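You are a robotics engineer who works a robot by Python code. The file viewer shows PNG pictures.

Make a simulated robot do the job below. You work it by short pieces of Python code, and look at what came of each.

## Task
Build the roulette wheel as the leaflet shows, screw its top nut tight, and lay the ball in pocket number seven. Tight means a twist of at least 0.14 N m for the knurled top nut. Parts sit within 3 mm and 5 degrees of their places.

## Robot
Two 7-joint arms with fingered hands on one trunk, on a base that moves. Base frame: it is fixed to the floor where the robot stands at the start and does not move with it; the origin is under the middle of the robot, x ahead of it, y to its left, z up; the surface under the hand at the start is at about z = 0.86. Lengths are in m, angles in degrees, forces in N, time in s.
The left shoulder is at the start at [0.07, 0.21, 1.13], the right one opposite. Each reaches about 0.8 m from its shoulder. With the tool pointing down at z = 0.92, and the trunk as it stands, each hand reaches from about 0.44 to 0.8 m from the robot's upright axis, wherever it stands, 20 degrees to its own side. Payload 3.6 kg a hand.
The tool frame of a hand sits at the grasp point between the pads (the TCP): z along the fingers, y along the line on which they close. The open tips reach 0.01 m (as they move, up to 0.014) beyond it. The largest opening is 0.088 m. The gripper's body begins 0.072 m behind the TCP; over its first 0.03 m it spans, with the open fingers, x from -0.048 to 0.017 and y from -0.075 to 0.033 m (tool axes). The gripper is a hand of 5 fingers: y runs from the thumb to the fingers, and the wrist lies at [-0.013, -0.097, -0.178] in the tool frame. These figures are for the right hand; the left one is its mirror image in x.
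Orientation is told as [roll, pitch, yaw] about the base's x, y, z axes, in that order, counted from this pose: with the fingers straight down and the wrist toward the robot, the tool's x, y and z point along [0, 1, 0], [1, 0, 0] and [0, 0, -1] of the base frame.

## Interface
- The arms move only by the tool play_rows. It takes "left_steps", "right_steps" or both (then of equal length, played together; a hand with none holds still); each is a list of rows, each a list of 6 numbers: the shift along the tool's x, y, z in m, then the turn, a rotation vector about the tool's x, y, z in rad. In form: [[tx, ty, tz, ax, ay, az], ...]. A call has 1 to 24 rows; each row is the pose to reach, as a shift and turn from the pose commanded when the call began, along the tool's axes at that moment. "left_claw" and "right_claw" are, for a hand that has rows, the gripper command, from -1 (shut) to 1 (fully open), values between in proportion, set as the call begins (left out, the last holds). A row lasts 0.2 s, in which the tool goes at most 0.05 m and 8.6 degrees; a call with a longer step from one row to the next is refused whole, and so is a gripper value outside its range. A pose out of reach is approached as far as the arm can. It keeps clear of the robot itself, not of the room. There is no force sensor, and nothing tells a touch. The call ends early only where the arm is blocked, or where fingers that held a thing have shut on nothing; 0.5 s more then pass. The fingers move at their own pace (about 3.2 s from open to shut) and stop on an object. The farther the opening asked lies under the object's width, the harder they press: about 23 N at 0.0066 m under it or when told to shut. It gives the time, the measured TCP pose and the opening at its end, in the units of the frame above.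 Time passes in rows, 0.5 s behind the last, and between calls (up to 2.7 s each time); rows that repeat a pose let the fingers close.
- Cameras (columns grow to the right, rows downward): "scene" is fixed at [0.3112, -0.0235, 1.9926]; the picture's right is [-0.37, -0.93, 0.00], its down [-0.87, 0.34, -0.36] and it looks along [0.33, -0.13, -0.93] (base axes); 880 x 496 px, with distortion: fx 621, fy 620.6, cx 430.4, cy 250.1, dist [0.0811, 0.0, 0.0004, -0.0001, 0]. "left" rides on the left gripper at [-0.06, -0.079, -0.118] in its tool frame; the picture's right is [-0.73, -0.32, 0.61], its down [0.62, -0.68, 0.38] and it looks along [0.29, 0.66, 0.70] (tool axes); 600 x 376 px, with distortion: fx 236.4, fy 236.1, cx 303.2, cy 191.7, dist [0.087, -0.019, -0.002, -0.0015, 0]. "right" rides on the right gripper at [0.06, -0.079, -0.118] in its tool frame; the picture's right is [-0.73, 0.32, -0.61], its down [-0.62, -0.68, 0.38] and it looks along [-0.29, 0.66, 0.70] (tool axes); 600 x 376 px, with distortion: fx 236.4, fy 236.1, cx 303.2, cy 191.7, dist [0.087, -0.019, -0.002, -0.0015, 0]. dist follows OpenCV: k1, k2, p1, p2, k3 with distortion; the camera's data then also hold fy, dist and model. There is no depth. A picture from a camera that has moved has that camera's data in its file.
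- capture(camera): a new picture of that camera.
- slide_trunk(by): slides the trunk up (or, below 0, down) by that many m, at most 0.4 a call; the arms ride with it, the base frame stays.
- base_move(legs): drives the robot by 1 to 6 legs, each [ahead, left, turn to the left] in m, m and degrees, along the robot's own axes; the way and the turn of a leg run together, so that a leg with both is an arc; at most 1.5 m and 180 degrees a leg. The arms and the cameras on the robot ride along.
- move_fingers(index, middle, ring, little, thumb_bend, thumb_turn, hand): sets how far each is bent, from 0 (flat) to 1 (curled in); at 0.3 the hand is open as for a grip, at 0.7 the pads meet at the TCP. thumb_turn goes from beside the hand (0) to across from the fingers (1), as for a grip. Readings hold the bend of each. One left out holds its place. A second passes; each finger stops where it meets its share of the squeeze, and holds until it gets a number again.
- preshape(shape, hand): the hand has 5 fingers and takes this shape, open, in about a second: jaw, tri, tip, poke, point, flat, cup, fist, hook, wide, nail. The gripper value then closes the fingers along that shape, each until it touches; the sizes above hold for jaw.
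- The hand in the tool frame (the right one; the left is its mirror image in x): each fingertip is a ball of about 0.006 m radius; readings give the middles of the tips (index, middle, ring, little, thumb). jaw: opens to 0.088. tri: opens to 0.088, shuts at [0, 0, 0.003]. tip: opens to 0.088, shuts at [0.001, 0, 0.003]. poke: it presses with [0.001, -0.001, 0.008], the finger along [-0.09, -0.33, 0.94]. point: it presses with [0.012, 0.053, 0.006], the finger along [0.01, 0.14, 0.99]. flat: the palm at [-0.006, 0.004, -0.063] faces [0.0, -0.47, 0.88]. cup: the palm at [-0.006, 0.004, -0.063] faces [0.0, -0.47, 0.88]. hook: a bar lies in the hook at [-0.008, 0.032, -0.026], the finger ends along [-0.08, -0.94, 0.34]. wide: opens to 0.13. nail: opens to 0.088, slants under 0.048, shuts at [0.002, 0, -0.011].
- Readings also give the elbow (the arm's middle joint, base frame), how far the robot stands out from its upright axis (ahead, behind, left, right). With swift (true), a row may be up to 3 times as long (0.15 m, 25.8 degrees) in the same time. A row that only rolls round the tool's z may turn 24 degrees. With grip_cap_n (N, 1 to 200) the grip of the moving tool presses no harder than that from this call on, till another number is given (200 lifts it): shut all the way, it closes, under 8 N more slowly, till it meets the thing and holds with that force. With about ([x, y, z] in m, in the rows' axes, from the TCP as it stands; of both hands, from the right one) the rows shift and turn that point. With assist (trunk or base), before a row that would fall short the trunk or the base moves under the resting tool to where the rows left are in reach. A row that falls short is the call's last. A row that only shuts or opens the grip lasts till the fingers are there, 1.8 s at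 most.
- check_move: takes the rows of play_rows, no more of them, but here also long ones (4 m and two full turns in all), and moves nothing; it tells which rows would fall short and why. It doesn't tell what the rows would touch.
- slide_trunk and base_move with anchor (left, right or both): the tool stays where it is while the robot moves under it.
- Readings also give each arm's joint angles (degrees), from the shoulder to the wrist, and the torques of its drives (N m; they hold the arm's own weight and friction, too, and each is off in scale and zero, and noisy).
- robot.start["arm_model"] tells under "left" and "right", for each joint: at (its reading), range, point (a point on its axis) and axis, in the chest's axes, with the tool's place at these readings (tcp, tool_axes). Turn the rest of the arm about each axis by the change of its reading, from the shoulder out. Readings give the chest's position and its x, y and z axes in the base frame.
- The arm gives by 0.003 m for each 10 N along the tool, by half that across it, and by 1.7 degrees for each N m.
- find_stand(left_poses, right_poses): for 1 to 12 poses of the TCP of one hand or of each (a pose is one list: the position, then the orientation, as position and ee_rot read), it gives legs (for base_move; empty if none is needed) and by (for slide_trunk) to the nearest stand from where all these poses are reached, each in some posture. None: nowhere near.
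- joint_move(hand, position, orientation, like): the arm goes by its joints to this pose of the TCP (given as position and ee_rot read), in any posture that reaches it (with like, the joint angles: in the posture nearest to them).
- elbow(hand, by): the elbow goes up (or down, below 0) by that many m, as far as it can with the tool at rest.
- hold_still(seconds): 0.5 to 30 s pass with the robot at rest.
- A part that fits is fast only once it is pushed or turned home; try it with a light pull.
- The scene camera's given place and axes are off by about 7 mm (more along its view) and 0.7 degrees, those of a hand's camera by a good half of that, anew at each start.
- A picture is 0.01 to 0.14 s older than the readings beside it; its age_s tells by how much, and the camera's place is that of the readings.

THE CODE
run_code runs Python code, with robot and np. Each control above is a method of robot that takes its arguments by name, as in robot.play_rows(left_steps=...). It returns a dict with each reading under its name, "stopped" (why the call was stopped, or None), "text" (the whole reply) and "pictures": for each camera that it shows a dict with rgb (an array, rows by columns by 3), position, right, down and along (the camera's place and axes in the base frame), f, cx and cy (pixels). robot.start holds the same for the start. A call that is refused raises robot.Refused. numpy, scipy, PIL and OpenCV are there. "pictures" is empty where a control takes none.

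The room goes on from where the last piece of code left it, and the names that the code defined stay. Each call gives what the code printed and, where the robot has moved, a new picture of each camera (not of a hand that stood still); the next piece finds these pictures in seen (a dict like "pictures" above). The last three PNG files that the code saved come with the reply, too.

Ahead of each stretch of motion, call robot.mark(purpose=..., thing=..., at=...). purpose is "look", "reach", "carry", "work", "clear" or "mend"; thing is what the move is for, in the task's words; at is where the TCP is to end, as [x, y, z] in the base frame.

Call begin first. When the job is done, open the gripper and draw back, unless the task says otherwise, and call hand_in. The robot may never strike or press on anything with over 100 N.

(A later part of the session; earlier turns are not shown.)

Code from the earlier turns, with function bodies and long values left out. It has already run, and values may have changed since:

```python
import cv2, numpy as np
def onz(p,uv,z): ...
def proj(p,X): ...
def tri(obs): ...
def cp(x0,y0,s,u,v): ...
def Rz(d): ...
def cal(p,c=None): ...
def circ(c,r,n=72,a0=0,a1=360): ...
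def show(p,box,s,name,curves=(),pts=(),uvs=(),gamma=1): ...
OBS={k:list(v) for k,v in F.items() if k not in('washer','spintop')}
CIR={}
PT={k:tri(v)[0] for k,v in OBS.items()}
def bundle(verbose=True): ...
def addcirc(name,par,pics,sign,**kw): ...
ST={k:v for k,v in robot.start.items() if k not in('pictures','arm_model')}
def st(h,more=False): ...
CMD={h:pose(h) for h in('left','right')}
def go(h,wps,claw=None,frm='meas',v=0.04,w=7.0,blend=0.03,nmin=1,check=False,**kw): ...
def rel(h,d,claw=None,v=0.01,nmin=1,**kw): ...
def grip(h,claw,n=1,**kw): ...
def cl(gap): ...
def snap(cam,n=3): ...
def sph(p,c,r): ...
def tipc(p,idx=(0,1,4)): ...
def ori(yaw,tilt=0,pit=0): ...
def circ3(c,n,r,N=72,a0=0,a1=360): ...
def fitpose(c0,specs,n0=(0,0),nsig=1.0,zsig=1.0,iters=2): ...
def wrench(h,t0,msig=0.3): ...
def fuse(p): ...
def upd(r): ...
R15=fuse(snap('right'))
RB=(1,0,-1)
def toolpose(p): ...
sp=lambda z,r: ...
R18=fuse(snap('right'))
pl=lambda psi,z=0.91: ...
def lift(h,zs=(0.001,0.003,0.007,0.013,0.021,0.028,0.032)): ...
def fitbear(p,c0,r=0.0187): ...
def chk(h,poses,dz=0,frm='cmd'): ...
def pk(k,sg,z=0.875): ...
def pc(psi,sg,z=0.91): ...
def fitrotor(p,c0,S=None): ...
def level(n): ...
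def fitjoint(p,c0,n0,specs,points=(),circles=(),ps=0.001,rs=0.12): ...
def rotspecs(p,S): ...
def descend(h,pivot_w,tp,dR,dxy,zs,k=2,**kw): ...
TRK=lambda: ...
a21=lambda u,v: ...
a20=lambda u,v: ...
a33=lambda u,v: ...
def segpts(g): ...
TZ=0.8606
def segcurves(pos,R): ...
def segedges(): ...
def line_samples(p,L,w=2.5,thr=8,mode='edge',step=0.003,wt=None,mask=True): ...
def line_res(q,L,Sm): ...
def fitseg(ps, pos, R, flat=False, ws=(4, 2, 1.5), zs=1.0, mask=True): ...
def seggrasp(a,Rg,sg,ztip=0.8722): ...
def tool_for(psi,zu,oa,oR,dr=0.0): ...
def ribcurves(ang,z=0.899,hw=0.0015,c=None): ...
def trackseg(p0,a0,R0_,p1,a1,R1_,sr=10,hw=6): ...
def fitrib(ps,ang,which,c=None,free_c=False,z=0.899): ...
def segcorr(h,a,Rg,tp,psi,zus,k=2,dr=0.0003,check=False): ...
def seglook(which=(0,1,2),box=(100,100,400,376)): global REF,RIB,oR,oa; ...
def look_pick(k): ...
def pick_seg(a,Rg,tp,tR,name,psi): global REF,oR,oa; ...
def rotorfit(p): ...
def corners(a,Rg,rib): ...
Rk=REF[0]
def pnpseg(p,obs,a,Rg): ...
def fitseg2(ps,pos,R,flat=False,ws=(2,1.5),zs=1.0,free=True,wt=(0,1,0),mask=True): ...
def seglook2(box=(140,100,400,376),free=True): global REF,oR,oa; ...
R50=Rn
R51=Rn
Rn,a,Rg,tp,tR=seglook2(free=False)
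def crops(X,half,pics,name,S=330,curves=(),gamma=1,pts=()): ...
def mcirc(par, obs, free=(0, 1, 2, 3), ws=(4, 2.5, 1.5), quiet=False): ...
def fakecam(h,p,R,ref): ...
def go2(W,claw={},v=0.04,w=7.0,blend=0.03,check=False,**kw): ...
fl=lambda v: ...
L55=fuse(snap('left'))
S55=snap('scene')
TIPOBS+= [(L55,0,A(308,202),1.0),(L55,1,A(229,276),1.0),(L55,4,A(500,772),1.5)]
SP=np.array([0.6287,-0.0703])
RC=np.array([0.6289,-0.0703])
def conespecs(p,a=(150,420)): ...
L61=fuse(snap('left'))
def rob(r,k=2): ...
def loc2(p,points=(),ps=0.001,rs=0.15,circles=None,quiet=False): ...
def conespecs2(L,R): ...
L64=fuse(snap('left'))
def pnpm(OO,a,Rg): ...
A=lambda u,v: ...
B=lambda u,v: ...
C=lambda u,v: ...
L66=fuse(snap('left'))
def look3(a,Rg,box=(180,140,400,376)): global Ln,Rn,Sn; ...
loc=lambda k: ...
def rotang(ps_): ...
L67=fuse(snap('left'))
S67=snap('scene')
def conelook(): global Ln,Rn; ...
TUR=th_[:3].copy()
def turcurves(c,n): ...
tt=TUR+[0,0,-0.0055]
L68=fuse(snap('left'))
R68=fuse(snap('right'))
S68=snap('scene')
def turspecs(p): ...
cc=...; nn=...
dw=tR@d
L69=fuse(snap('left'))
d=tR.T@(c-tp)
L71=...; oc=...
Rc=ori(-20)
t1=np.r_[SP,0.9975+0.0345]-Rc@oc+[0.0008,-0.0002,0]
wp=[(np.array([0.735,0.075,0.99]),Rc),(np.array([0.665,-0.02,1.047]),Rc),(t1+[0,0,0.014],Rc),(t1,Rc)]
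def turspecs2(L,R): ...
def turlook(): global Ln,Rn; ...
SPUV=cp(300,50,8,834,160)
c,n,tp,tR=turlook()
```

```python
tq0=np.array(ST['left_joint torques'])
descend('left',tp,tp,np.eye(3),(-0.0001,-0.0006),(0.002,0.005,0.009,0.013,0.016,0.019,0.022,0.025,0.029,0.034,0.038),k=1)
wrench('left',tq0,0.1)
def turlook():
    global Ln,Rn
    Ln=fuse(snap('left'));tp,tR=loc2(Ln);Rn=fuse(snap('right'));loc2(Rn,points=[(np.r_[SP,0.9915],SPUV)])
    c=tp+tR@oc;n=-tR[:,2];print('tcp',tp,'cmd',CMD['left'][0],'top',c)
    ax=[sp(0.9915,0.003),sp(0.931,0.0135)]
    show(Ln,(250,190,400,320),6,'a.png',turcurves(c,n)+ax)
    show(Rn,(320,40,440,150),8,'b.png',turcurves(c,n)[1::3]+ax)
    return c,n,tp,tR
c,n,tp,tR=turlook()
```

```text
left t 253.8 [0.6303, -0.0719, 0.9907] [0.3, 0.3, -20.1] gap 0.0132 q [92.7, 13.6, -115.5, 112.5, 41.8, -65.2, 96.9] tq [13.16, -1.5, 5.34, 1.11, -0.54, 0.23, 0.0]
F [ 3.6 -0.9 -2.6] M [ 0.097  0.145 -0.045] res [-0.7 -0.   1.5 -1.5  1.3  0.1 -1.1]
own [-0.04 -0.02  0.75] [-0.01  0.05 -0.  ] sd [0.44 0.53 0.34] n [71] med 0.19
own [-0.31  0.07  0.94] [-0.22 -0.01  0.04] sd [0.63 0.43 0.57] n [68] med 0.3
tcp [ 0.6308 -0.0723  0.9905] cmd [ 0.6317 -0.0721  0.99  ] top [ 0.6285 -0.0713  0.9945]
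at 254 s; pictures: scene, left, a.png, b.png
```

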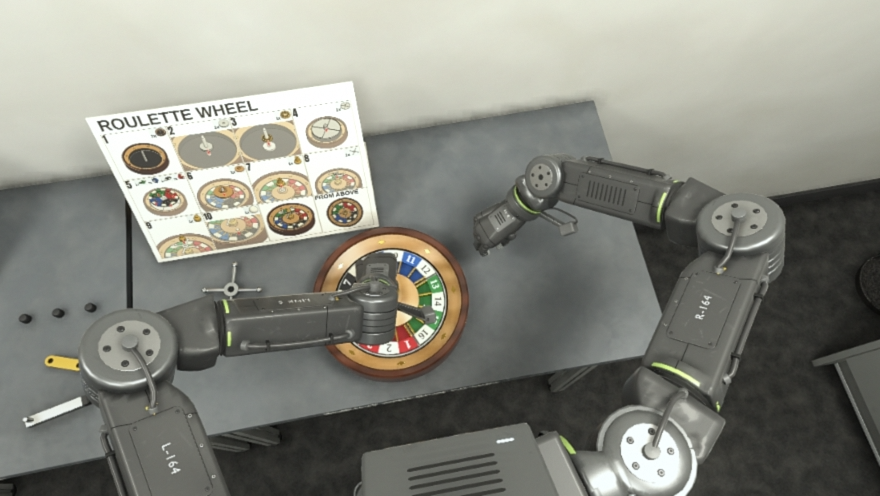

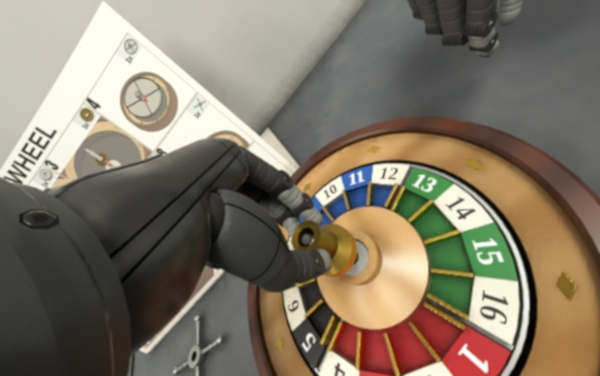

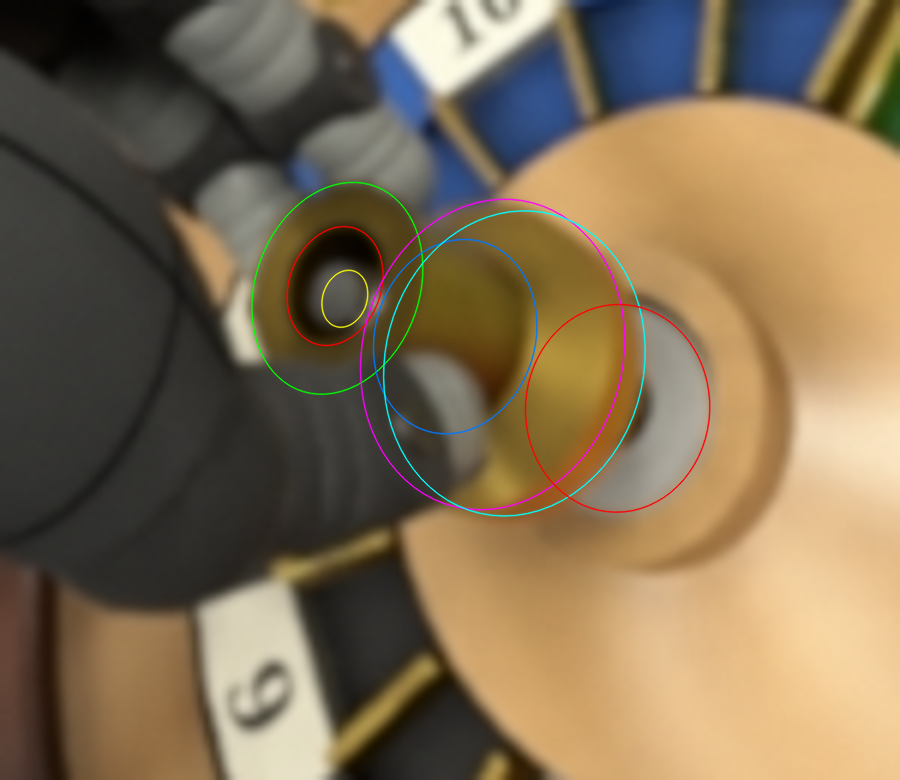

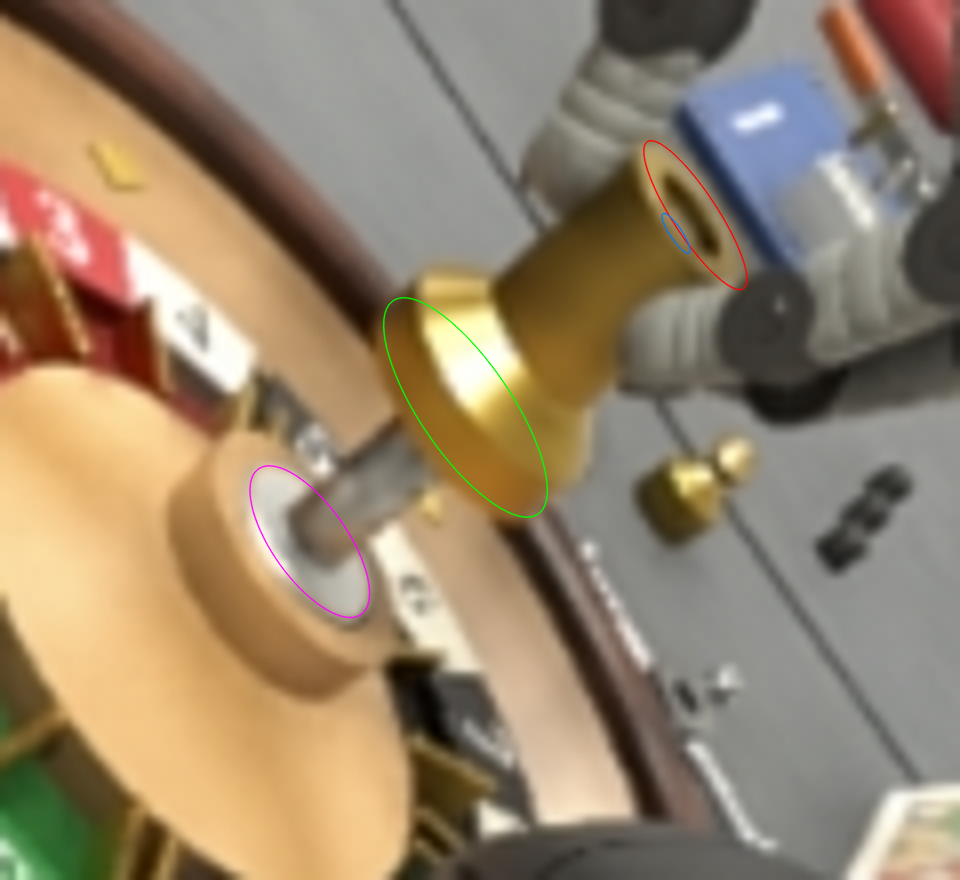

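```python
descend('left',tp,tp,np.eye(3),(0.0001,0.0007),(0.003,0.009,0.016,0.022,0.026,0.0285,0.0297),k=1)
wrench('left',tq0,0.1)
c,n,tp,tR=turlook()
X0=PT['cross']
xh=mcirc(np.r_[X0,0.0058],[(L68,1,{}),(L71,1,{}),(L55,1,{}),(R15,1,{}),(S55,1,{})],ws=(2,1.5))
xo=mcirc(np.r_[xh[:3],0.0125],[(L68,-1,{}),(L71,-1,{}),(L55,-1,{}),(S55,-1,{})],free=(3,),ws=(2,1.5))
crops(xh[:3],0.062,['L68','L71','L55','R15','R18','S55'],'c.png',S=460,curves=[circ(xh[:3],xh[3]),circ(xh[:3],xo[3]),circ(np.r_[xh[:2],TZ],xo[3])])
```

```text
left t 255.2 [0.6305, -0.0715, 0.963] [0.3, 0.2, -20.1] gap 0.0132 q [89.7, 12.7, -118.0, 110.2, 37.8, -63.6, 98.6] tq [11.18, -0.42, 3.28, 0.7, -0.16, 0.05, -0.14]
F [ 2.7 -2.3  2.5] M [0.134 0.099 0.042] res [ 0.2 -1.7  0.8 -1.4  1.3 -0.4 -0.6]
own [0.21 0.46 0.26] [0.04 0.08 0.01] sd [0.39 0.48 0.33] n [67] med 0.17
own [-0.12  0.05  0.76] [-0.18  0.06  0.01] sd [0.63 0.42 0.56] n [67] med 0.3
tcp [ 0.6309 -0.0716  0.9629] cmd [ 0.6318 -0.0714  0.9603] top [ 0.6285 -0.0706  0.967 ]
[0.7733 0.1951 0.8701 0.0055] [(64, 0.26), (57, 0.26), (72, 0.31), (72, 0.4), (72, 0.34)]
[0.7733 0.1951 0.8701 0.0132] [(68, 0.42), (67, 0.48), (63, 0.31), (68, 0.4)]
L68 (175, 232) 3.194; L71 (183, 236) 3.286; L55 (242, 83) 5.476; R15 (151, 19) 5.75; R18 (168, 12) 4.34; S55 (197, 254) 6.765;
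at 255 s; pictures: scene, left, a.png, b.png, c.png
```

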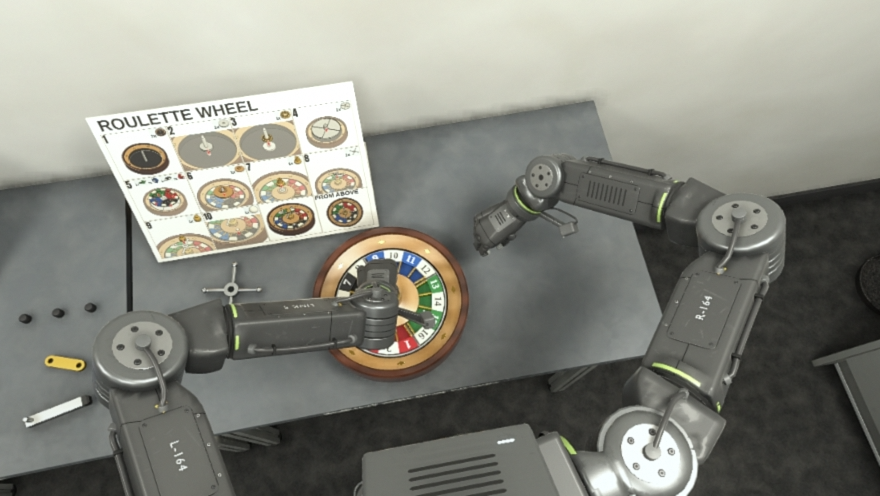

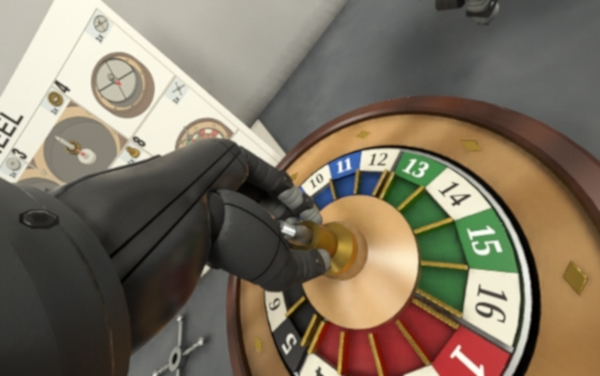

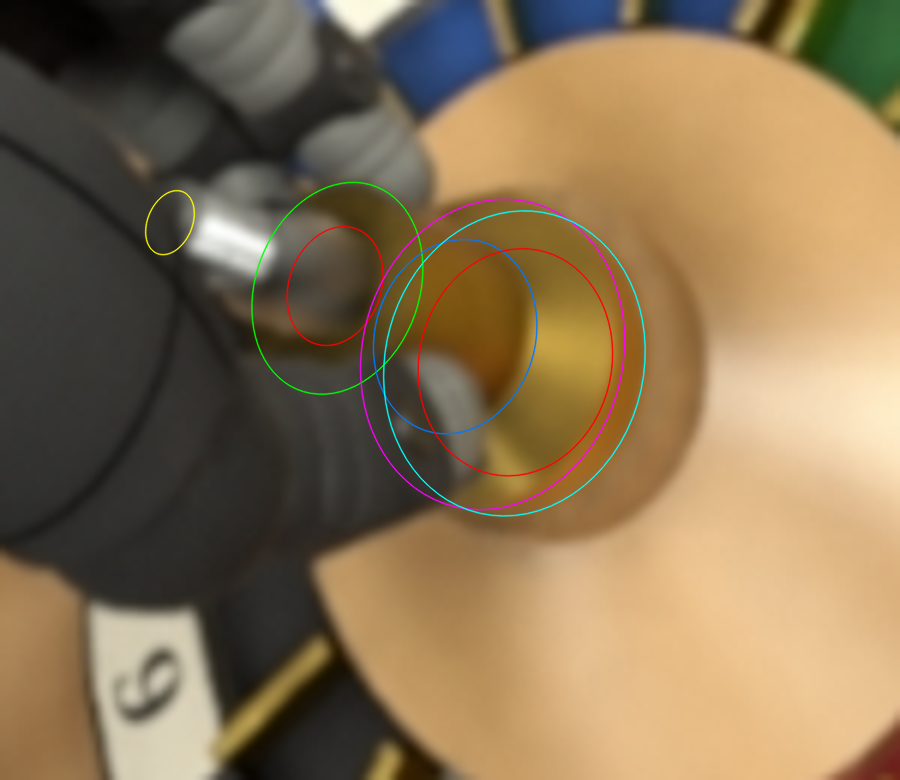

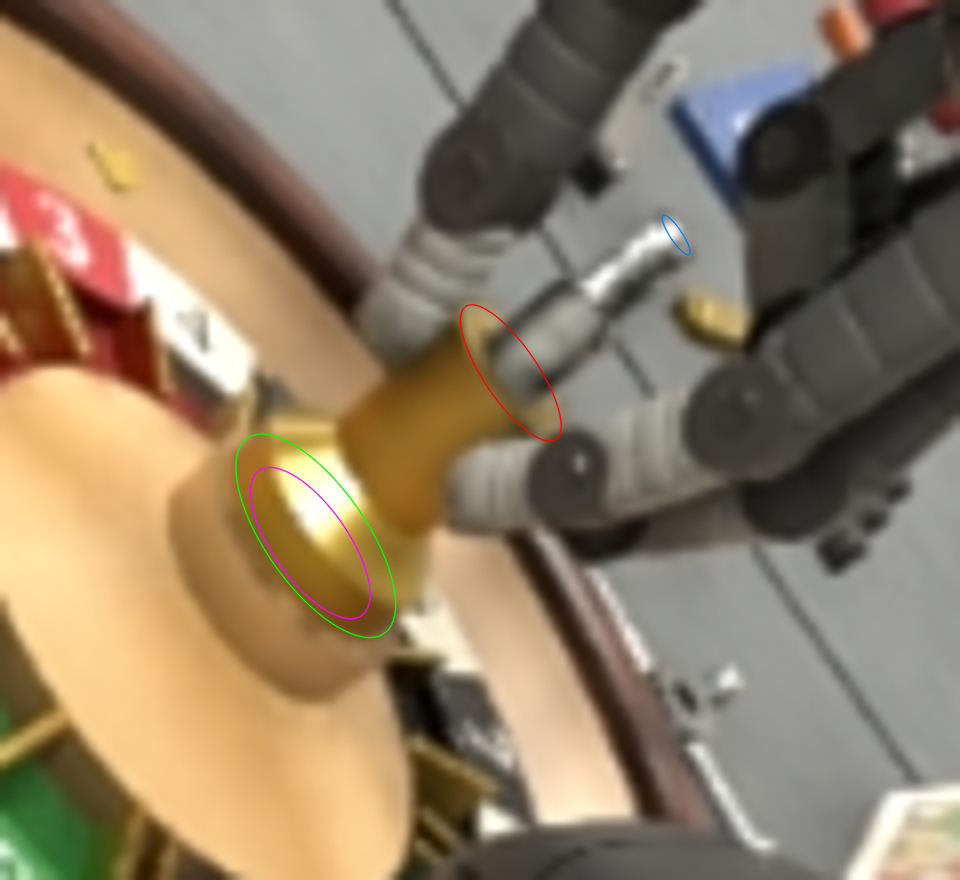

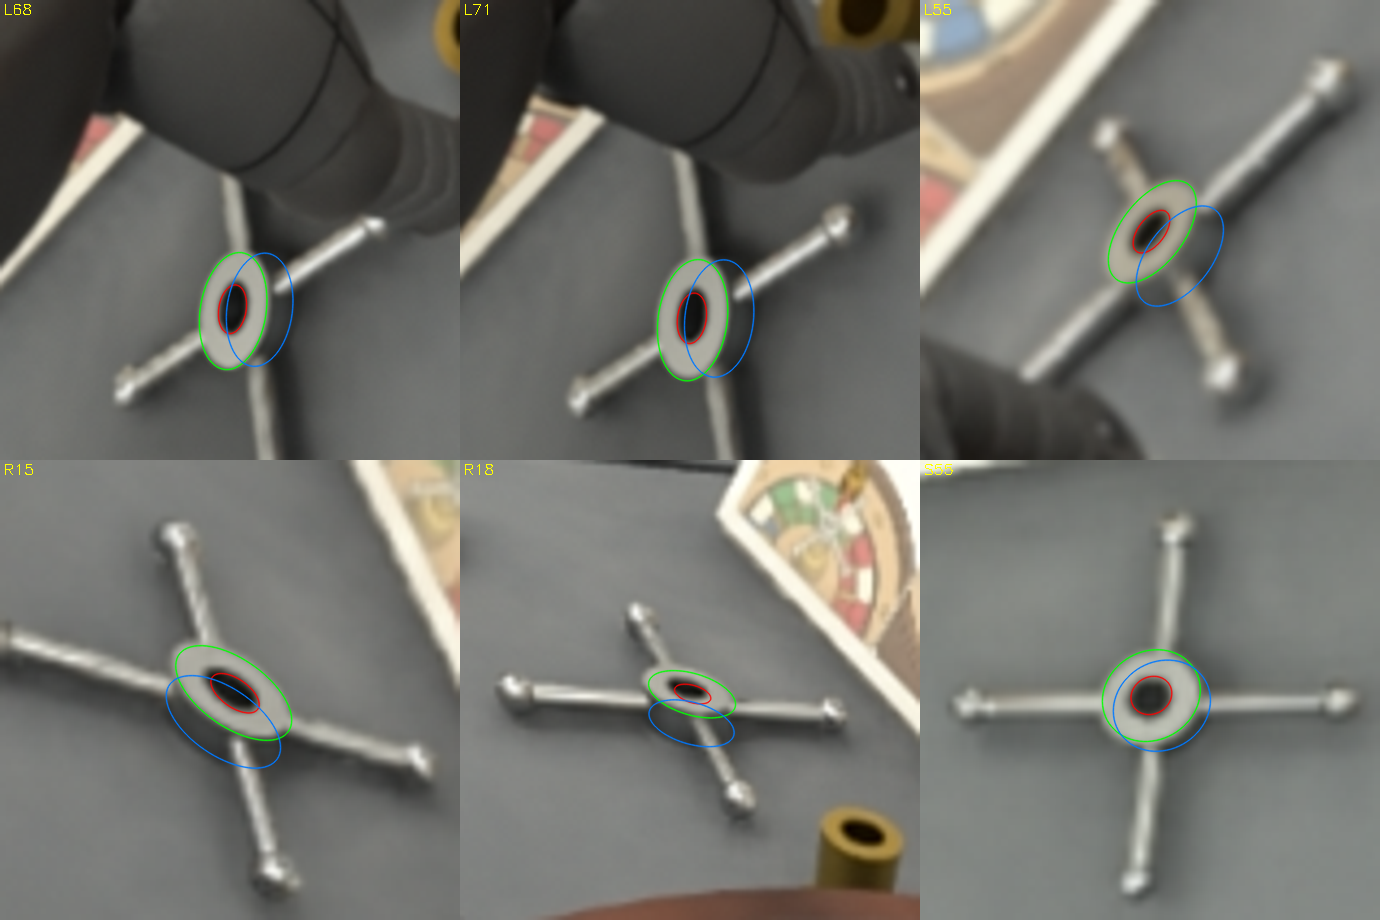

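```python
show(L68,(290,0,420,110),8,'a.png')
show(L71,(225,85,335,195),8,'b.png')
show(L55,(150,0,340,160),6,'c.png')
E_=[onz(cal(S55),cp(197,254,6.765,u-920,v-460),TZ+0.005) for u,v in ((1177,527),(1338,700),(1134,883),(968,704))]
print(np.round(E_,4),np.degrees(np.arctan2(*(E_[0]-E_[2])[1::-1])),np.degrees(np.arctan2(*(E_[3]-E_[1])[1::-1])),np.mean(E_,0))
```

```text
[[0.8201 0.1761 0.8656]
 [0.7543 0.1491 0.8656]
 [0.7251 0.2145 0.8656]
 [0.7915 0.2426 0.8656]] -22.022070136083336 68.30905513706288 [0.7728 0.1956 0.8656]
at 255 s; pictures: a.png, b.png, c.png
```

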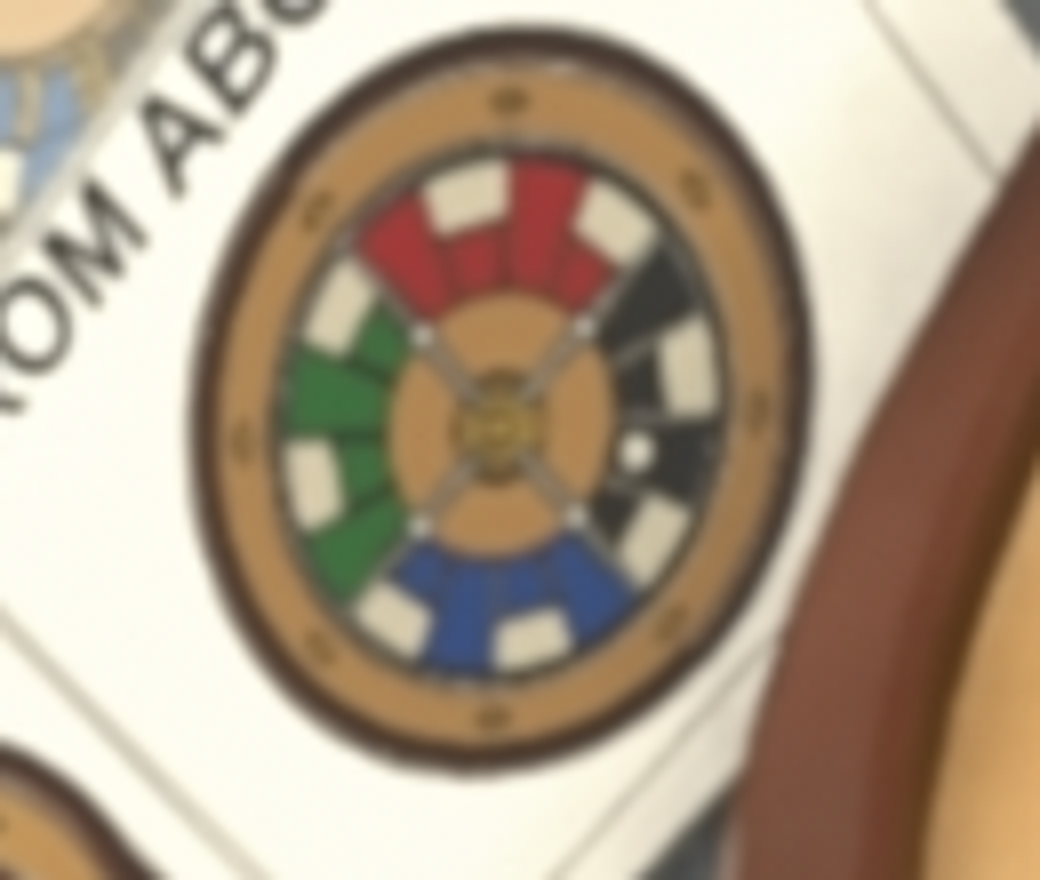

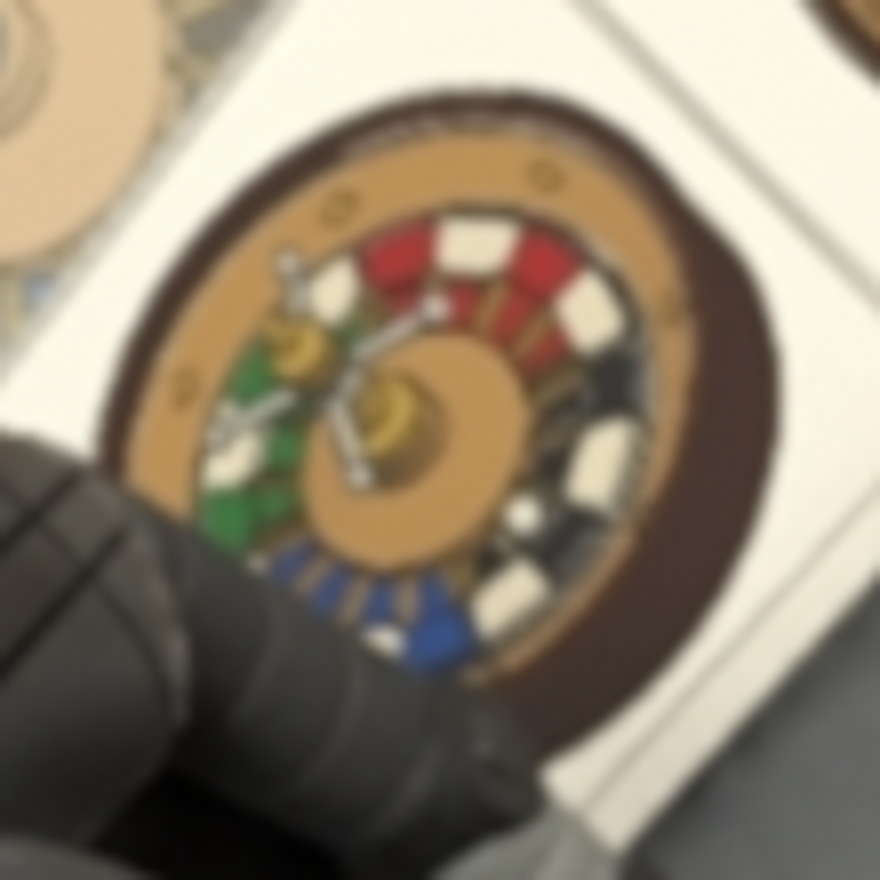

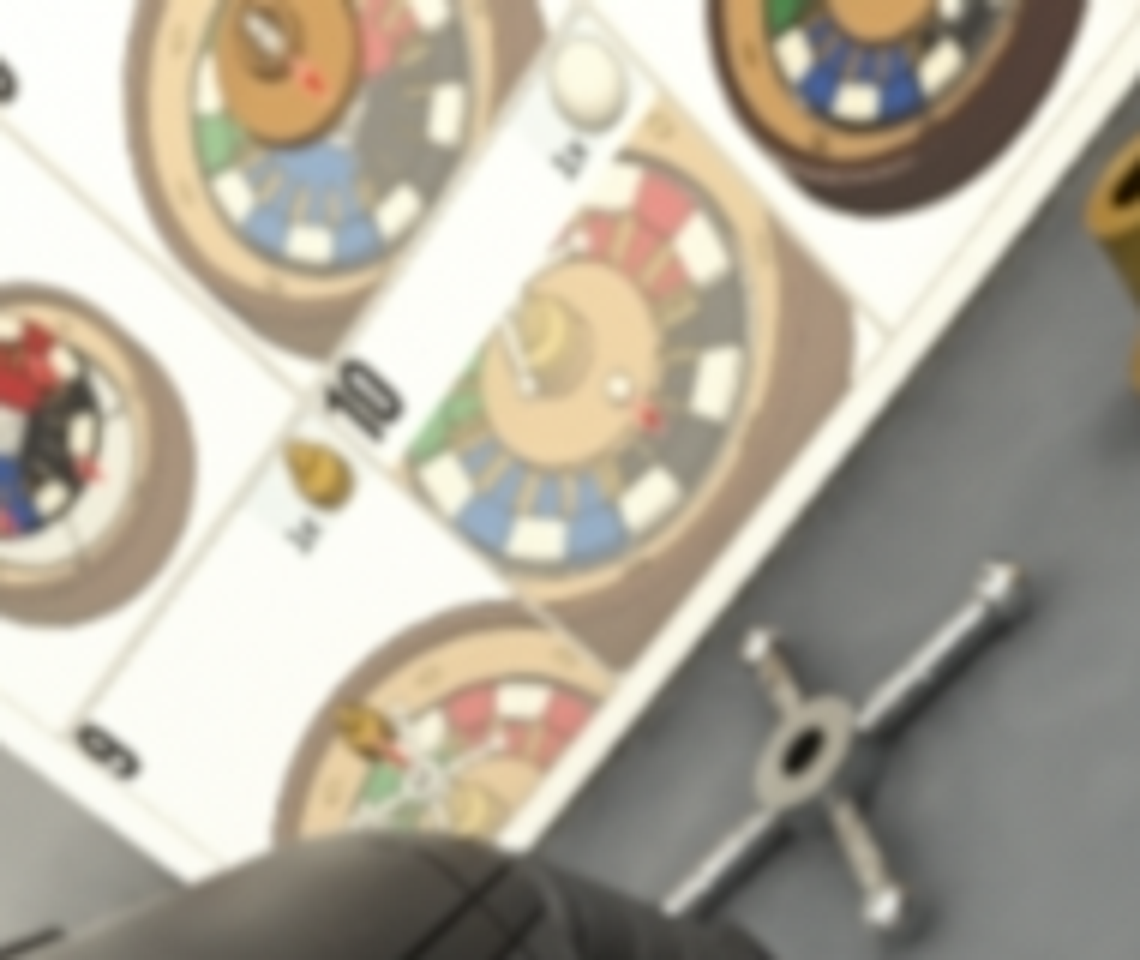

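```python
XC=np.array([0.7730,0.1953,0.8706]);RX=ori(-67);tx=XC+[0,0,-0.0002]
p,R=CMD['left']
w1=[(p+[0,0,0.035],R),(p+[0.004,0.008,0.055],ori(-24))]
w2=[(np.array([0.75,0.16,0.97]),ori(-60)),(tx+[0,0,0.05],RX),(tx+[0,0,0.02],RX)]
chk('left',w1+w2+[(tx,RX),(np.r_[SP,1.02],ori(-35)),(np.r_[SP,0.975],ori(-35))])
robot.mark(purpose="clear", thing="brass turret", at=fl(w1[-1][0]))
grip('left',cl(0.03))
go('left',w1,frm='cmd',v=0.025,blend=0.01)
robot.mark(purpose="reach", thing="steel cross", at=fl(tx))
upd(robot.preshape(shape='tip',hand='left'))
go('left',w2,claw=cl(0.034),frm='cmd',v=0.032,blend=0.02)
L72=fuse(snap('left'));R72=fuse(snap('right'));loc2(R72,points=[(np.r_[SP,0.9915],SPUV)]);S72=snap('scene');st('left',True)
tp,tR=L72['tool']
def xspecs(p): return [dict(p=p,r=0.0057,sign=1,kw=dict(N=36,w=2.5)),dict(p=p,r=0.0132,sign=-1,kw=dict(N=36,w=2.5))]
def xcurves(c,n): return [circ3(c,n,0.0057),circ3(c,n,0.0132),circ3(c-0.01*n,n,0.013)]
c,n,E=fitpose(XC,xspecs(L72),nsig=0.002,zsig=0.0005,iters=3);print(tp,CMD['left'][0],tR.T@(c-tp))
show(L72,(230,160,410,340),6,'a.png',tipc(L72,(0,4))+xcurves(c,n))
show(R72,(320,50,420,150),9,'b.png',[sp(0.9665,0.011),sp(0.9915,0.003),sp(0.98,0.004)])
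```

```text
every row is in reach
left t 256.8 [0.6311, -0.0711, 0.9608] [0.3, 0.3, -20.1] gap 0.0302 q [89.4, 12.6, -118.1, 109.9, 37.6, -63.5, 98.6] tq [13.04, -0.74, 4.5, 0.54, -0.52, -0.02, -0.08]
  tips [[-0.0068, 0.0213, 0.004], [0.0084, 0.0209, 0.003], [0.0214, -0.0058, -0.0471], [0.0314, -0.007, -0.0538], [0.0, -0.022, 0.0015]] bend [0.56, 0.56, 0.96, 0.98, 0.56, 1.0] elbow [0.5562, 0.2336, 1.2726] chest [0.1864, -0.0205, 1.2897]
left t 258.2 [0.6359, -0.0631, 1.0163] [0.3, 0.1, -24.2] gap 0.0301 q [97.2, 16.6, -115.3, 114.8, 45.3, -61.2, 91.8] tq [13.32, -0.17, 4.57, -0.23, -0.48, 0.03, -0.05]
left t 262.9 [0.772, 0.198, 0.8936] [0.1, 0.2, -66.7] gap 0.0323 q [70.6, 39.8, -99.4, 60.9, 125.4, -42.1, -68.2] tq [14.0, 0.73, 3.98, -0.02, 0.09, 0.24, -0.09]
own [-0.18  0.03  0.19] [-0.25  0.04  0.02] sd [0.63 0.42 0.56] n [70] med 0.3
left t 262.9 [0.772, 0.198, 0.8936] [0.1, 0.2, -66.7] gap 0.0323 q [70.6, 39.8, -99.4, 60.9, 125.4, -42.1, -68.2] tq [14.0, 0.73, 3.98, -0.02, 0.09, 0.24, -0.09]
  tips [[0.0003, 0.0227, 0.0048], [0.0073, -0.0035, -0.0386], [0.0214, -0.0058, -0.0471], [0.0301, -0.0074, -0.0522], [-0.0009, -0.0242, 0.0027]] bend [0.54, 0.93, 0.95, 0.96, 0.55, 1.0] elbow [0.4868, 0.366, 1.2035] chest [0.1876, -0.0194, 1.2911]
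c [0.7708 0.1952 0.8748] tilt [0.0021 0.0322] sd [0.4  0.25 0.64] [0.1 0.1] n [36, 17] rms 0.46
[0.7718 0.1972 0.8924] [0.773  0.1953 0.8904] [-0.0017  0.0016  0.0175]
at 263 s; pictures: scene, left, a.png, b.png
```

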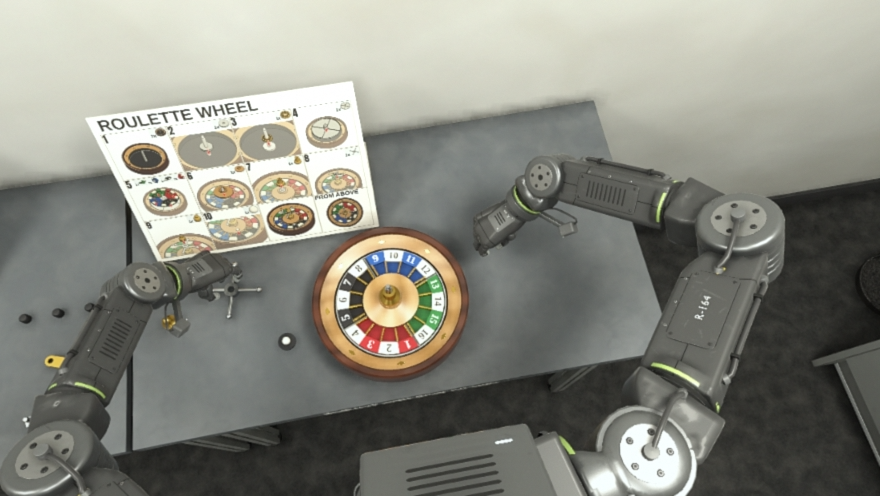

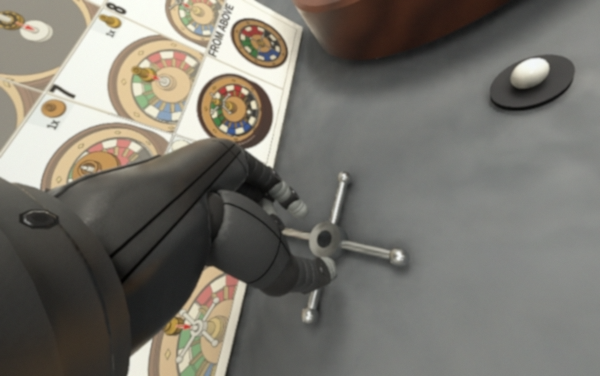

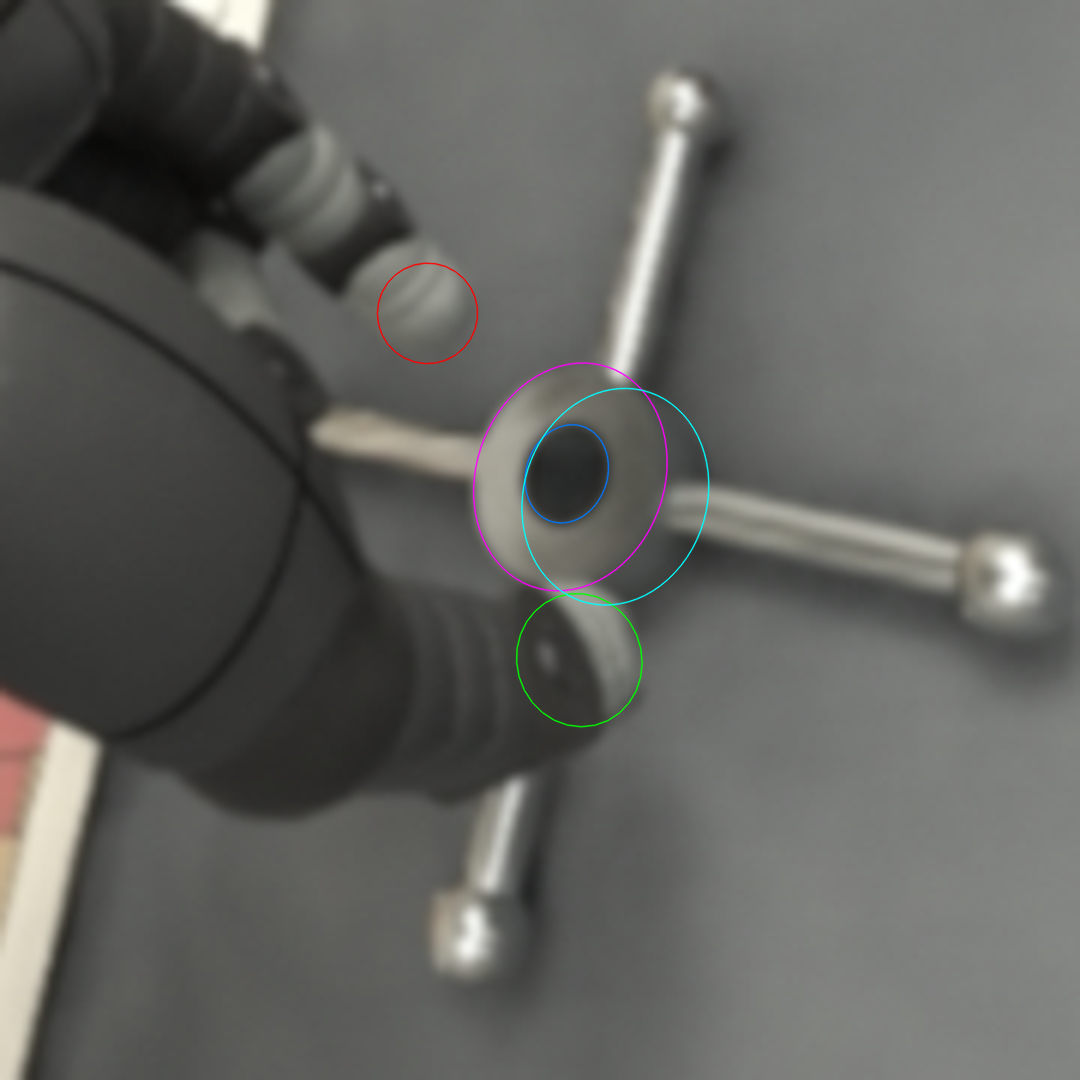

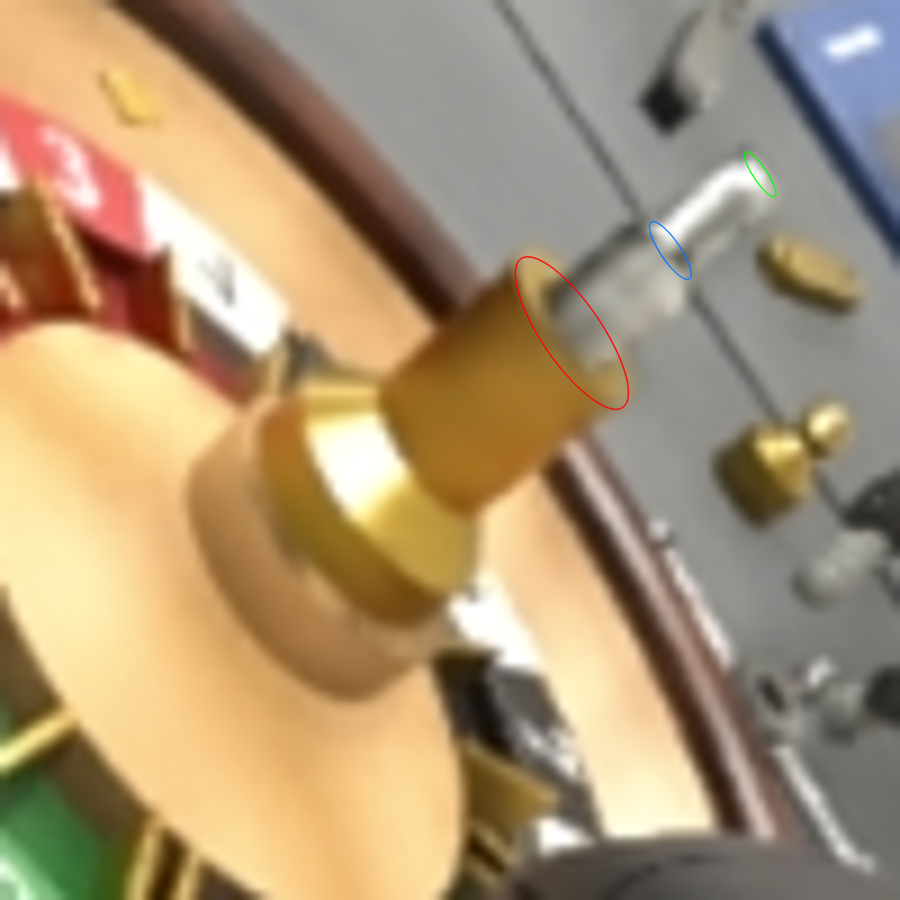

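```python
A=lambda u,v:cp(230,160,6,u,v)
def holeuv(p,c,r=0.0057):
    par=mcirc(np.r_[c,r],[(p,1,{})],free=(0,1,3),ws=(3,2,1.5),quiet=True);return proj(cal(p),par[:3]),par
pics=[L72,L68,L71,L55,R15,R18,S55];ob=[]
for p in pics:
    uv,par=holeuv(p,c if p is L72 else XC);ob.append((cal(p),uv));print(par)
print(tri(ob))
for z in (0.8706,0.8716,0.8726): X=onz(cal(L72),ob[0][1],z);print(X,tR.T@(X-tp))
Bs=np.array([onz(cal(L72),A(*uv),TZ+0.0055) for uv in ((682,103),(1006,582),(476,936))]);m=(Bs[0]+Bs[2])/2;print(Bs,m,np.linalg.norm(Bs-m,axis=1))
uvb=proj(cal(L72),PT['ball']);show(L72,(480,40,590,120),8,'a.png',pts=[PT['ball']],curves=[sph(L72,PT['ball'],0.007),circ(np.r_[PT['ball'][:2],TZ+0.001],0.02)])
```

```text
[0.771  0.1952 0.8748 0.0059]
[0.7728 0.1942 0.8706 0.0057]
[0.7733 0.1943 0.8706 0.0057]
[0.7733 0.1955 0.8706 0.0053]
[0.7725 0.1958 0.8706 0.0058]
[0.7729 0.1975 0.8706 0.0057]
[0.7725 0.1957 0.8706 0.0057]
(array([0.7723, 0.1949, 0.8713]), [array([1. , 1.2]), array([-0.9,  1.2]), array([-0.6,  1.6]), array([ 0.3, -0.6]), array([0.4, 0.2]), array([0.9, 0.6]), array([ 0.3, -0.2])])
[0.7736 0.1936 0.8706] [0.0002 0.0041 0.0218]
[0.773  0.1939 0.8716] [-0.0002  0.0035  0.0208]
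[0.7724 0.1943 0.8726] [-0.0006  0.003   0.0198]
[[0.7551 0.1464 0.8661]
 [0.7273 0.2126 0.8661]
 [0.7915 0.2409 0.8661]] [0.7733 0.1936 0.8661] [0.0506 0.0497 0.0506]
at 263 s; pictures: a.png
```

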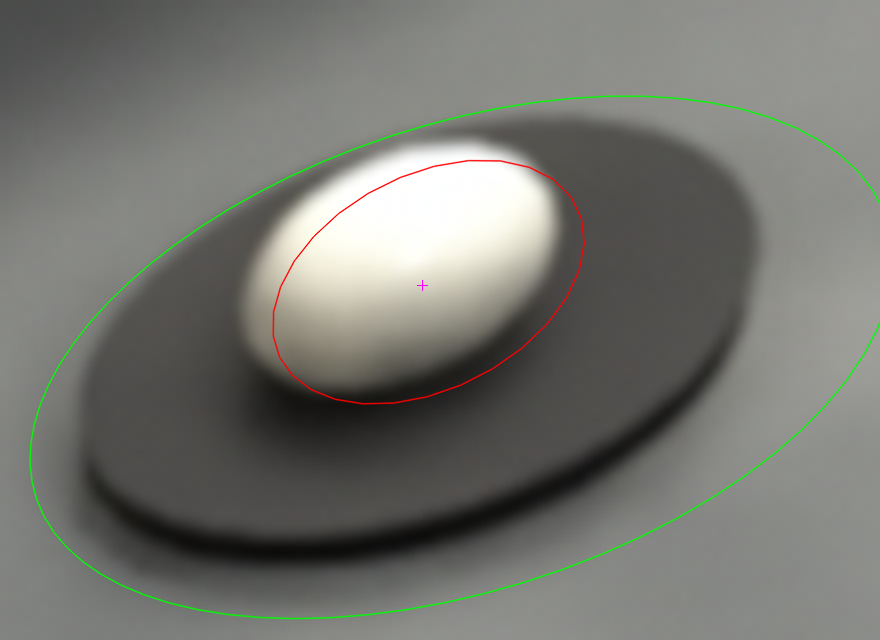

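```python
OBS['cross']+=[(L72,ob[0][1]),(L68,ob[1][1]),(L71,ob[2][1])]
OBS['ball'].append((L72,proj(cal(L72),PT['ball'])+np.array([-29,-15])/8))
OBS['turtop'].append((L68,holeuv(L68,np.array([0.7437,0.088,0.8947]))[0]))
TIPOBS+=[(L72,0,A(426,303),1.2),(L72,4,A(581,655),1.5),(L68,0,cp(250,160,6,325,222),1.0),(L68,1,cp(250,160,6,242,295),1.0)]
addcirc('track2',CIR['track_in']['par'],[L61,L64,L66,L67,L68,S67,R50,R51,Rk],1,n=120,thr=12,w=2.5,wt=RB)
TR0=CIR['track_in']['par'].copy()
bundle()
for p in (L72,L68,L71,L61,L66): print(np.round(p['own'][:3]*1000,2),np.round(np.degrees(p['own'][3:]),2))
tp,tR=toolpose(L72);print(tp,CMD['left'][0],tR.T@(PT['cross']-tp))
```

```text
bearing [ 0.8724 -0.3268  0.8683] [0.2 0.3 0.  0.1 0.1]
hubtop [ 0.807  -0.4636  0.9019] [0.1 0.2 0.1]
turtop [0.7428 0.0887 0.8952] [0.4 0.1 0.4 0.2 0.  0.4]
cross [0.7723 0.1948 0.8712] [0.5 0.1 0.1 0.1 0.2 0.2 0.2]
ball [0.6414 0.1302 0.869 ] [0.3 0.2 0.1 0.2 0.1]
d1 [0.6526 0.0415 0.907 ] [0.4 0.5 0.2 0.4 0.4]
d2 [ 0.7247 -0.0082  0.9073] [0.3 0.2 0.4 0.1 0.5]
d3 [ 0.7412 -0.0941  0.9072] [0.2 0.4 0.1 0.4]
d4 [ 0.6915 -0.1668  0.9073] [0.3 0.2 0.4 0.2 0.4]
d5 [ 0.6056 -0.183   0.9074] [0.4 0.3]
d6 [ 0.5334 -0.1337  0.9062] [0.2 0.1]
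d7 [ 0.5164 -0.0466  0.9096] [0.1 0. ]
d8 [0.5676 0.026  0.902 ] [0.1 0. ]
leafBL [0.8788 0.3078 0.862 ] [0.1 0.2 0.2]
g14a [ 0.6698 -0.2856  0.8718] [0.1 0.  0.3 0.3]
g14b [ 0.6661 -0.323   0.8706] [0. 0.]
g16b [ 0.6215 -0.3793  0.8711] [0. 0.]
b8a [ 0.6291 -0.5062  0.8718] [0.1 0.1]
gin [ 0.6012 -0.2839  0.8648] [0.2 0.1 0.1]
spintop [ 0.6288 -0.0705  0.9912] [0.6 0.5 0.7]
track_in [ 0.6289 -0.0706  0.9017  0.1028] [(72, 0.09), (61, 0.13), (61, 0.13), (26, 0.14), (49, 0.09), (26, 0.27), (37, 0.16)]
washer [ 0.4899 -0.3292  0.8685  0.023 ] [(36, 0.11), (36, 0.12), (36, 0.09), (29, 0.12)]
rotor_rim [ 0.8072 -0.4633  0.8714  0.1002] [(72, 0.13), (20, 0.12), (18, 0.3)]
washer_hole [ 0.4898 -0.3292  0.8685  0.0061] [(24, 0.05), (18, 0.09), (16, 0.18), (16, 0.11), (24, 0.12)]
hub_hole [ 0.8071 -0.4637  0.902   0.0059] [(13, 0.18), (16, 0.12), (16, 0.11), (16, 0.18)]
cone_hole [0.6056 0.2638 0.8898 0.0142] [(72, 0.09), (53, 0.08), (72, 0.1), (60, 0.07)]
cone_out [0.6056 0.2638 0.8689 0.05  ] [(72, 0.1), (51, 0.11), (30, 0.43)]
track2 [ 0.6283 -0.0702  0.9018  0.1027] [(68, 0.38), (64, 0.33), (118, 0.26), (118, 0.24), (28, 0.17), (112, 0.46), (60, 0.47), (50, 0.26), (52, 0.15)]
scene [ 2.5117 -1.2532  7.2898] [-0.2823 -0.1678  0.4894] sd [2.2 2.4 0.9]
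left [-0.7678  0.2739 -0.2892] [-0.2009  0.3119  0.1973] sd [0.3 0.3 0.5]
right [-3.1326  0.6193 -4.196 ] [ 0.425  -0.1495 -0.2497] sd [0.3 0.2 0.5]
[-0.31  0.32 -0.4 ] [ 0.05  0.03 -0.01]
[-0.63  0.3   0.21] [ 0.06  0.01 -0.1 ]
[-0.21  0.22  0.02] [0.03 0.02 0.04]
[-0.14 -0.02 -0.01] [-0.02  0.05  0.  ]
[ 0.26 -0.2   0.04] [-0.02  0.01  0.01]
[0.7714 0.1976 0.8919] [0.773  0.1953 0.8904] [-0.0002  0.003   0.0206]
at 263 s; pictures: none, as the robot has not moved
```

```python
TRK=lambda:[(CIR['track2']['par'],1,dict(n=120,thr=12,w=2.5,wt=RB))]
SP=np.array([0.6283,-0.0702]);RC=np.array([0.6285,-0.0702]);XC=PT['cross'].copy()
d=tR.T@(XC-tp)-[-0.0003,-0.0007,0.0];dw=tR@d-0.7*(CMD['left'][0]-tp)
tq0=np.array(ST['left_joint torques'])
rel('left',dw,v=0.007);wrench('left',tq0,0.05)
def xlook(zc=None):
    global Ln
    Ln=fuse(snap('left'));tp,tR=Ln['tool'];uv,par=holeuv(Ln,XC);c=onz(cal(Ln),uv,XC[2]);print(tp,CMD['left'][0],c,tR.T@(c-tp))
    show(Ln,(230,150,410,330),6,'a.png',tipc(Ln,(0,4))+xcurves(c,np.array([0,0,1.]))+[sph(Ln,c+Rz(-22+90*i)@[0.0505,0,-0.0052],0.0045) for i in range(4)])
    return c,tp,tR
c,tp,tR=xlook()
```

```text
left t 264.4 [0.7723, 0.195, 0.8721] [0.1, 0.2, -66.7] gap 0.0323 q [68.7, 37.1, -100.0, 56.4, 128.3, -41.4, -72.0] tq [14.09, 1.15, 3.88, 0.14, 0.09, 0.22, -0.11]
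F [ 0.3 -0.2 -0.3] M [0.003 0.02  0.005] res [-0.2 -1.1  0.6 -1.2 -0.2 -0.5  0.3]
[0.7726 0.1944 0.872 ] [0.7733 0.1936 0.8708] [0.772  0.1945 0.8712] [-0.0006 -0.0003  0.0008]
at 264 s; pictures: scene, left, a.png
```

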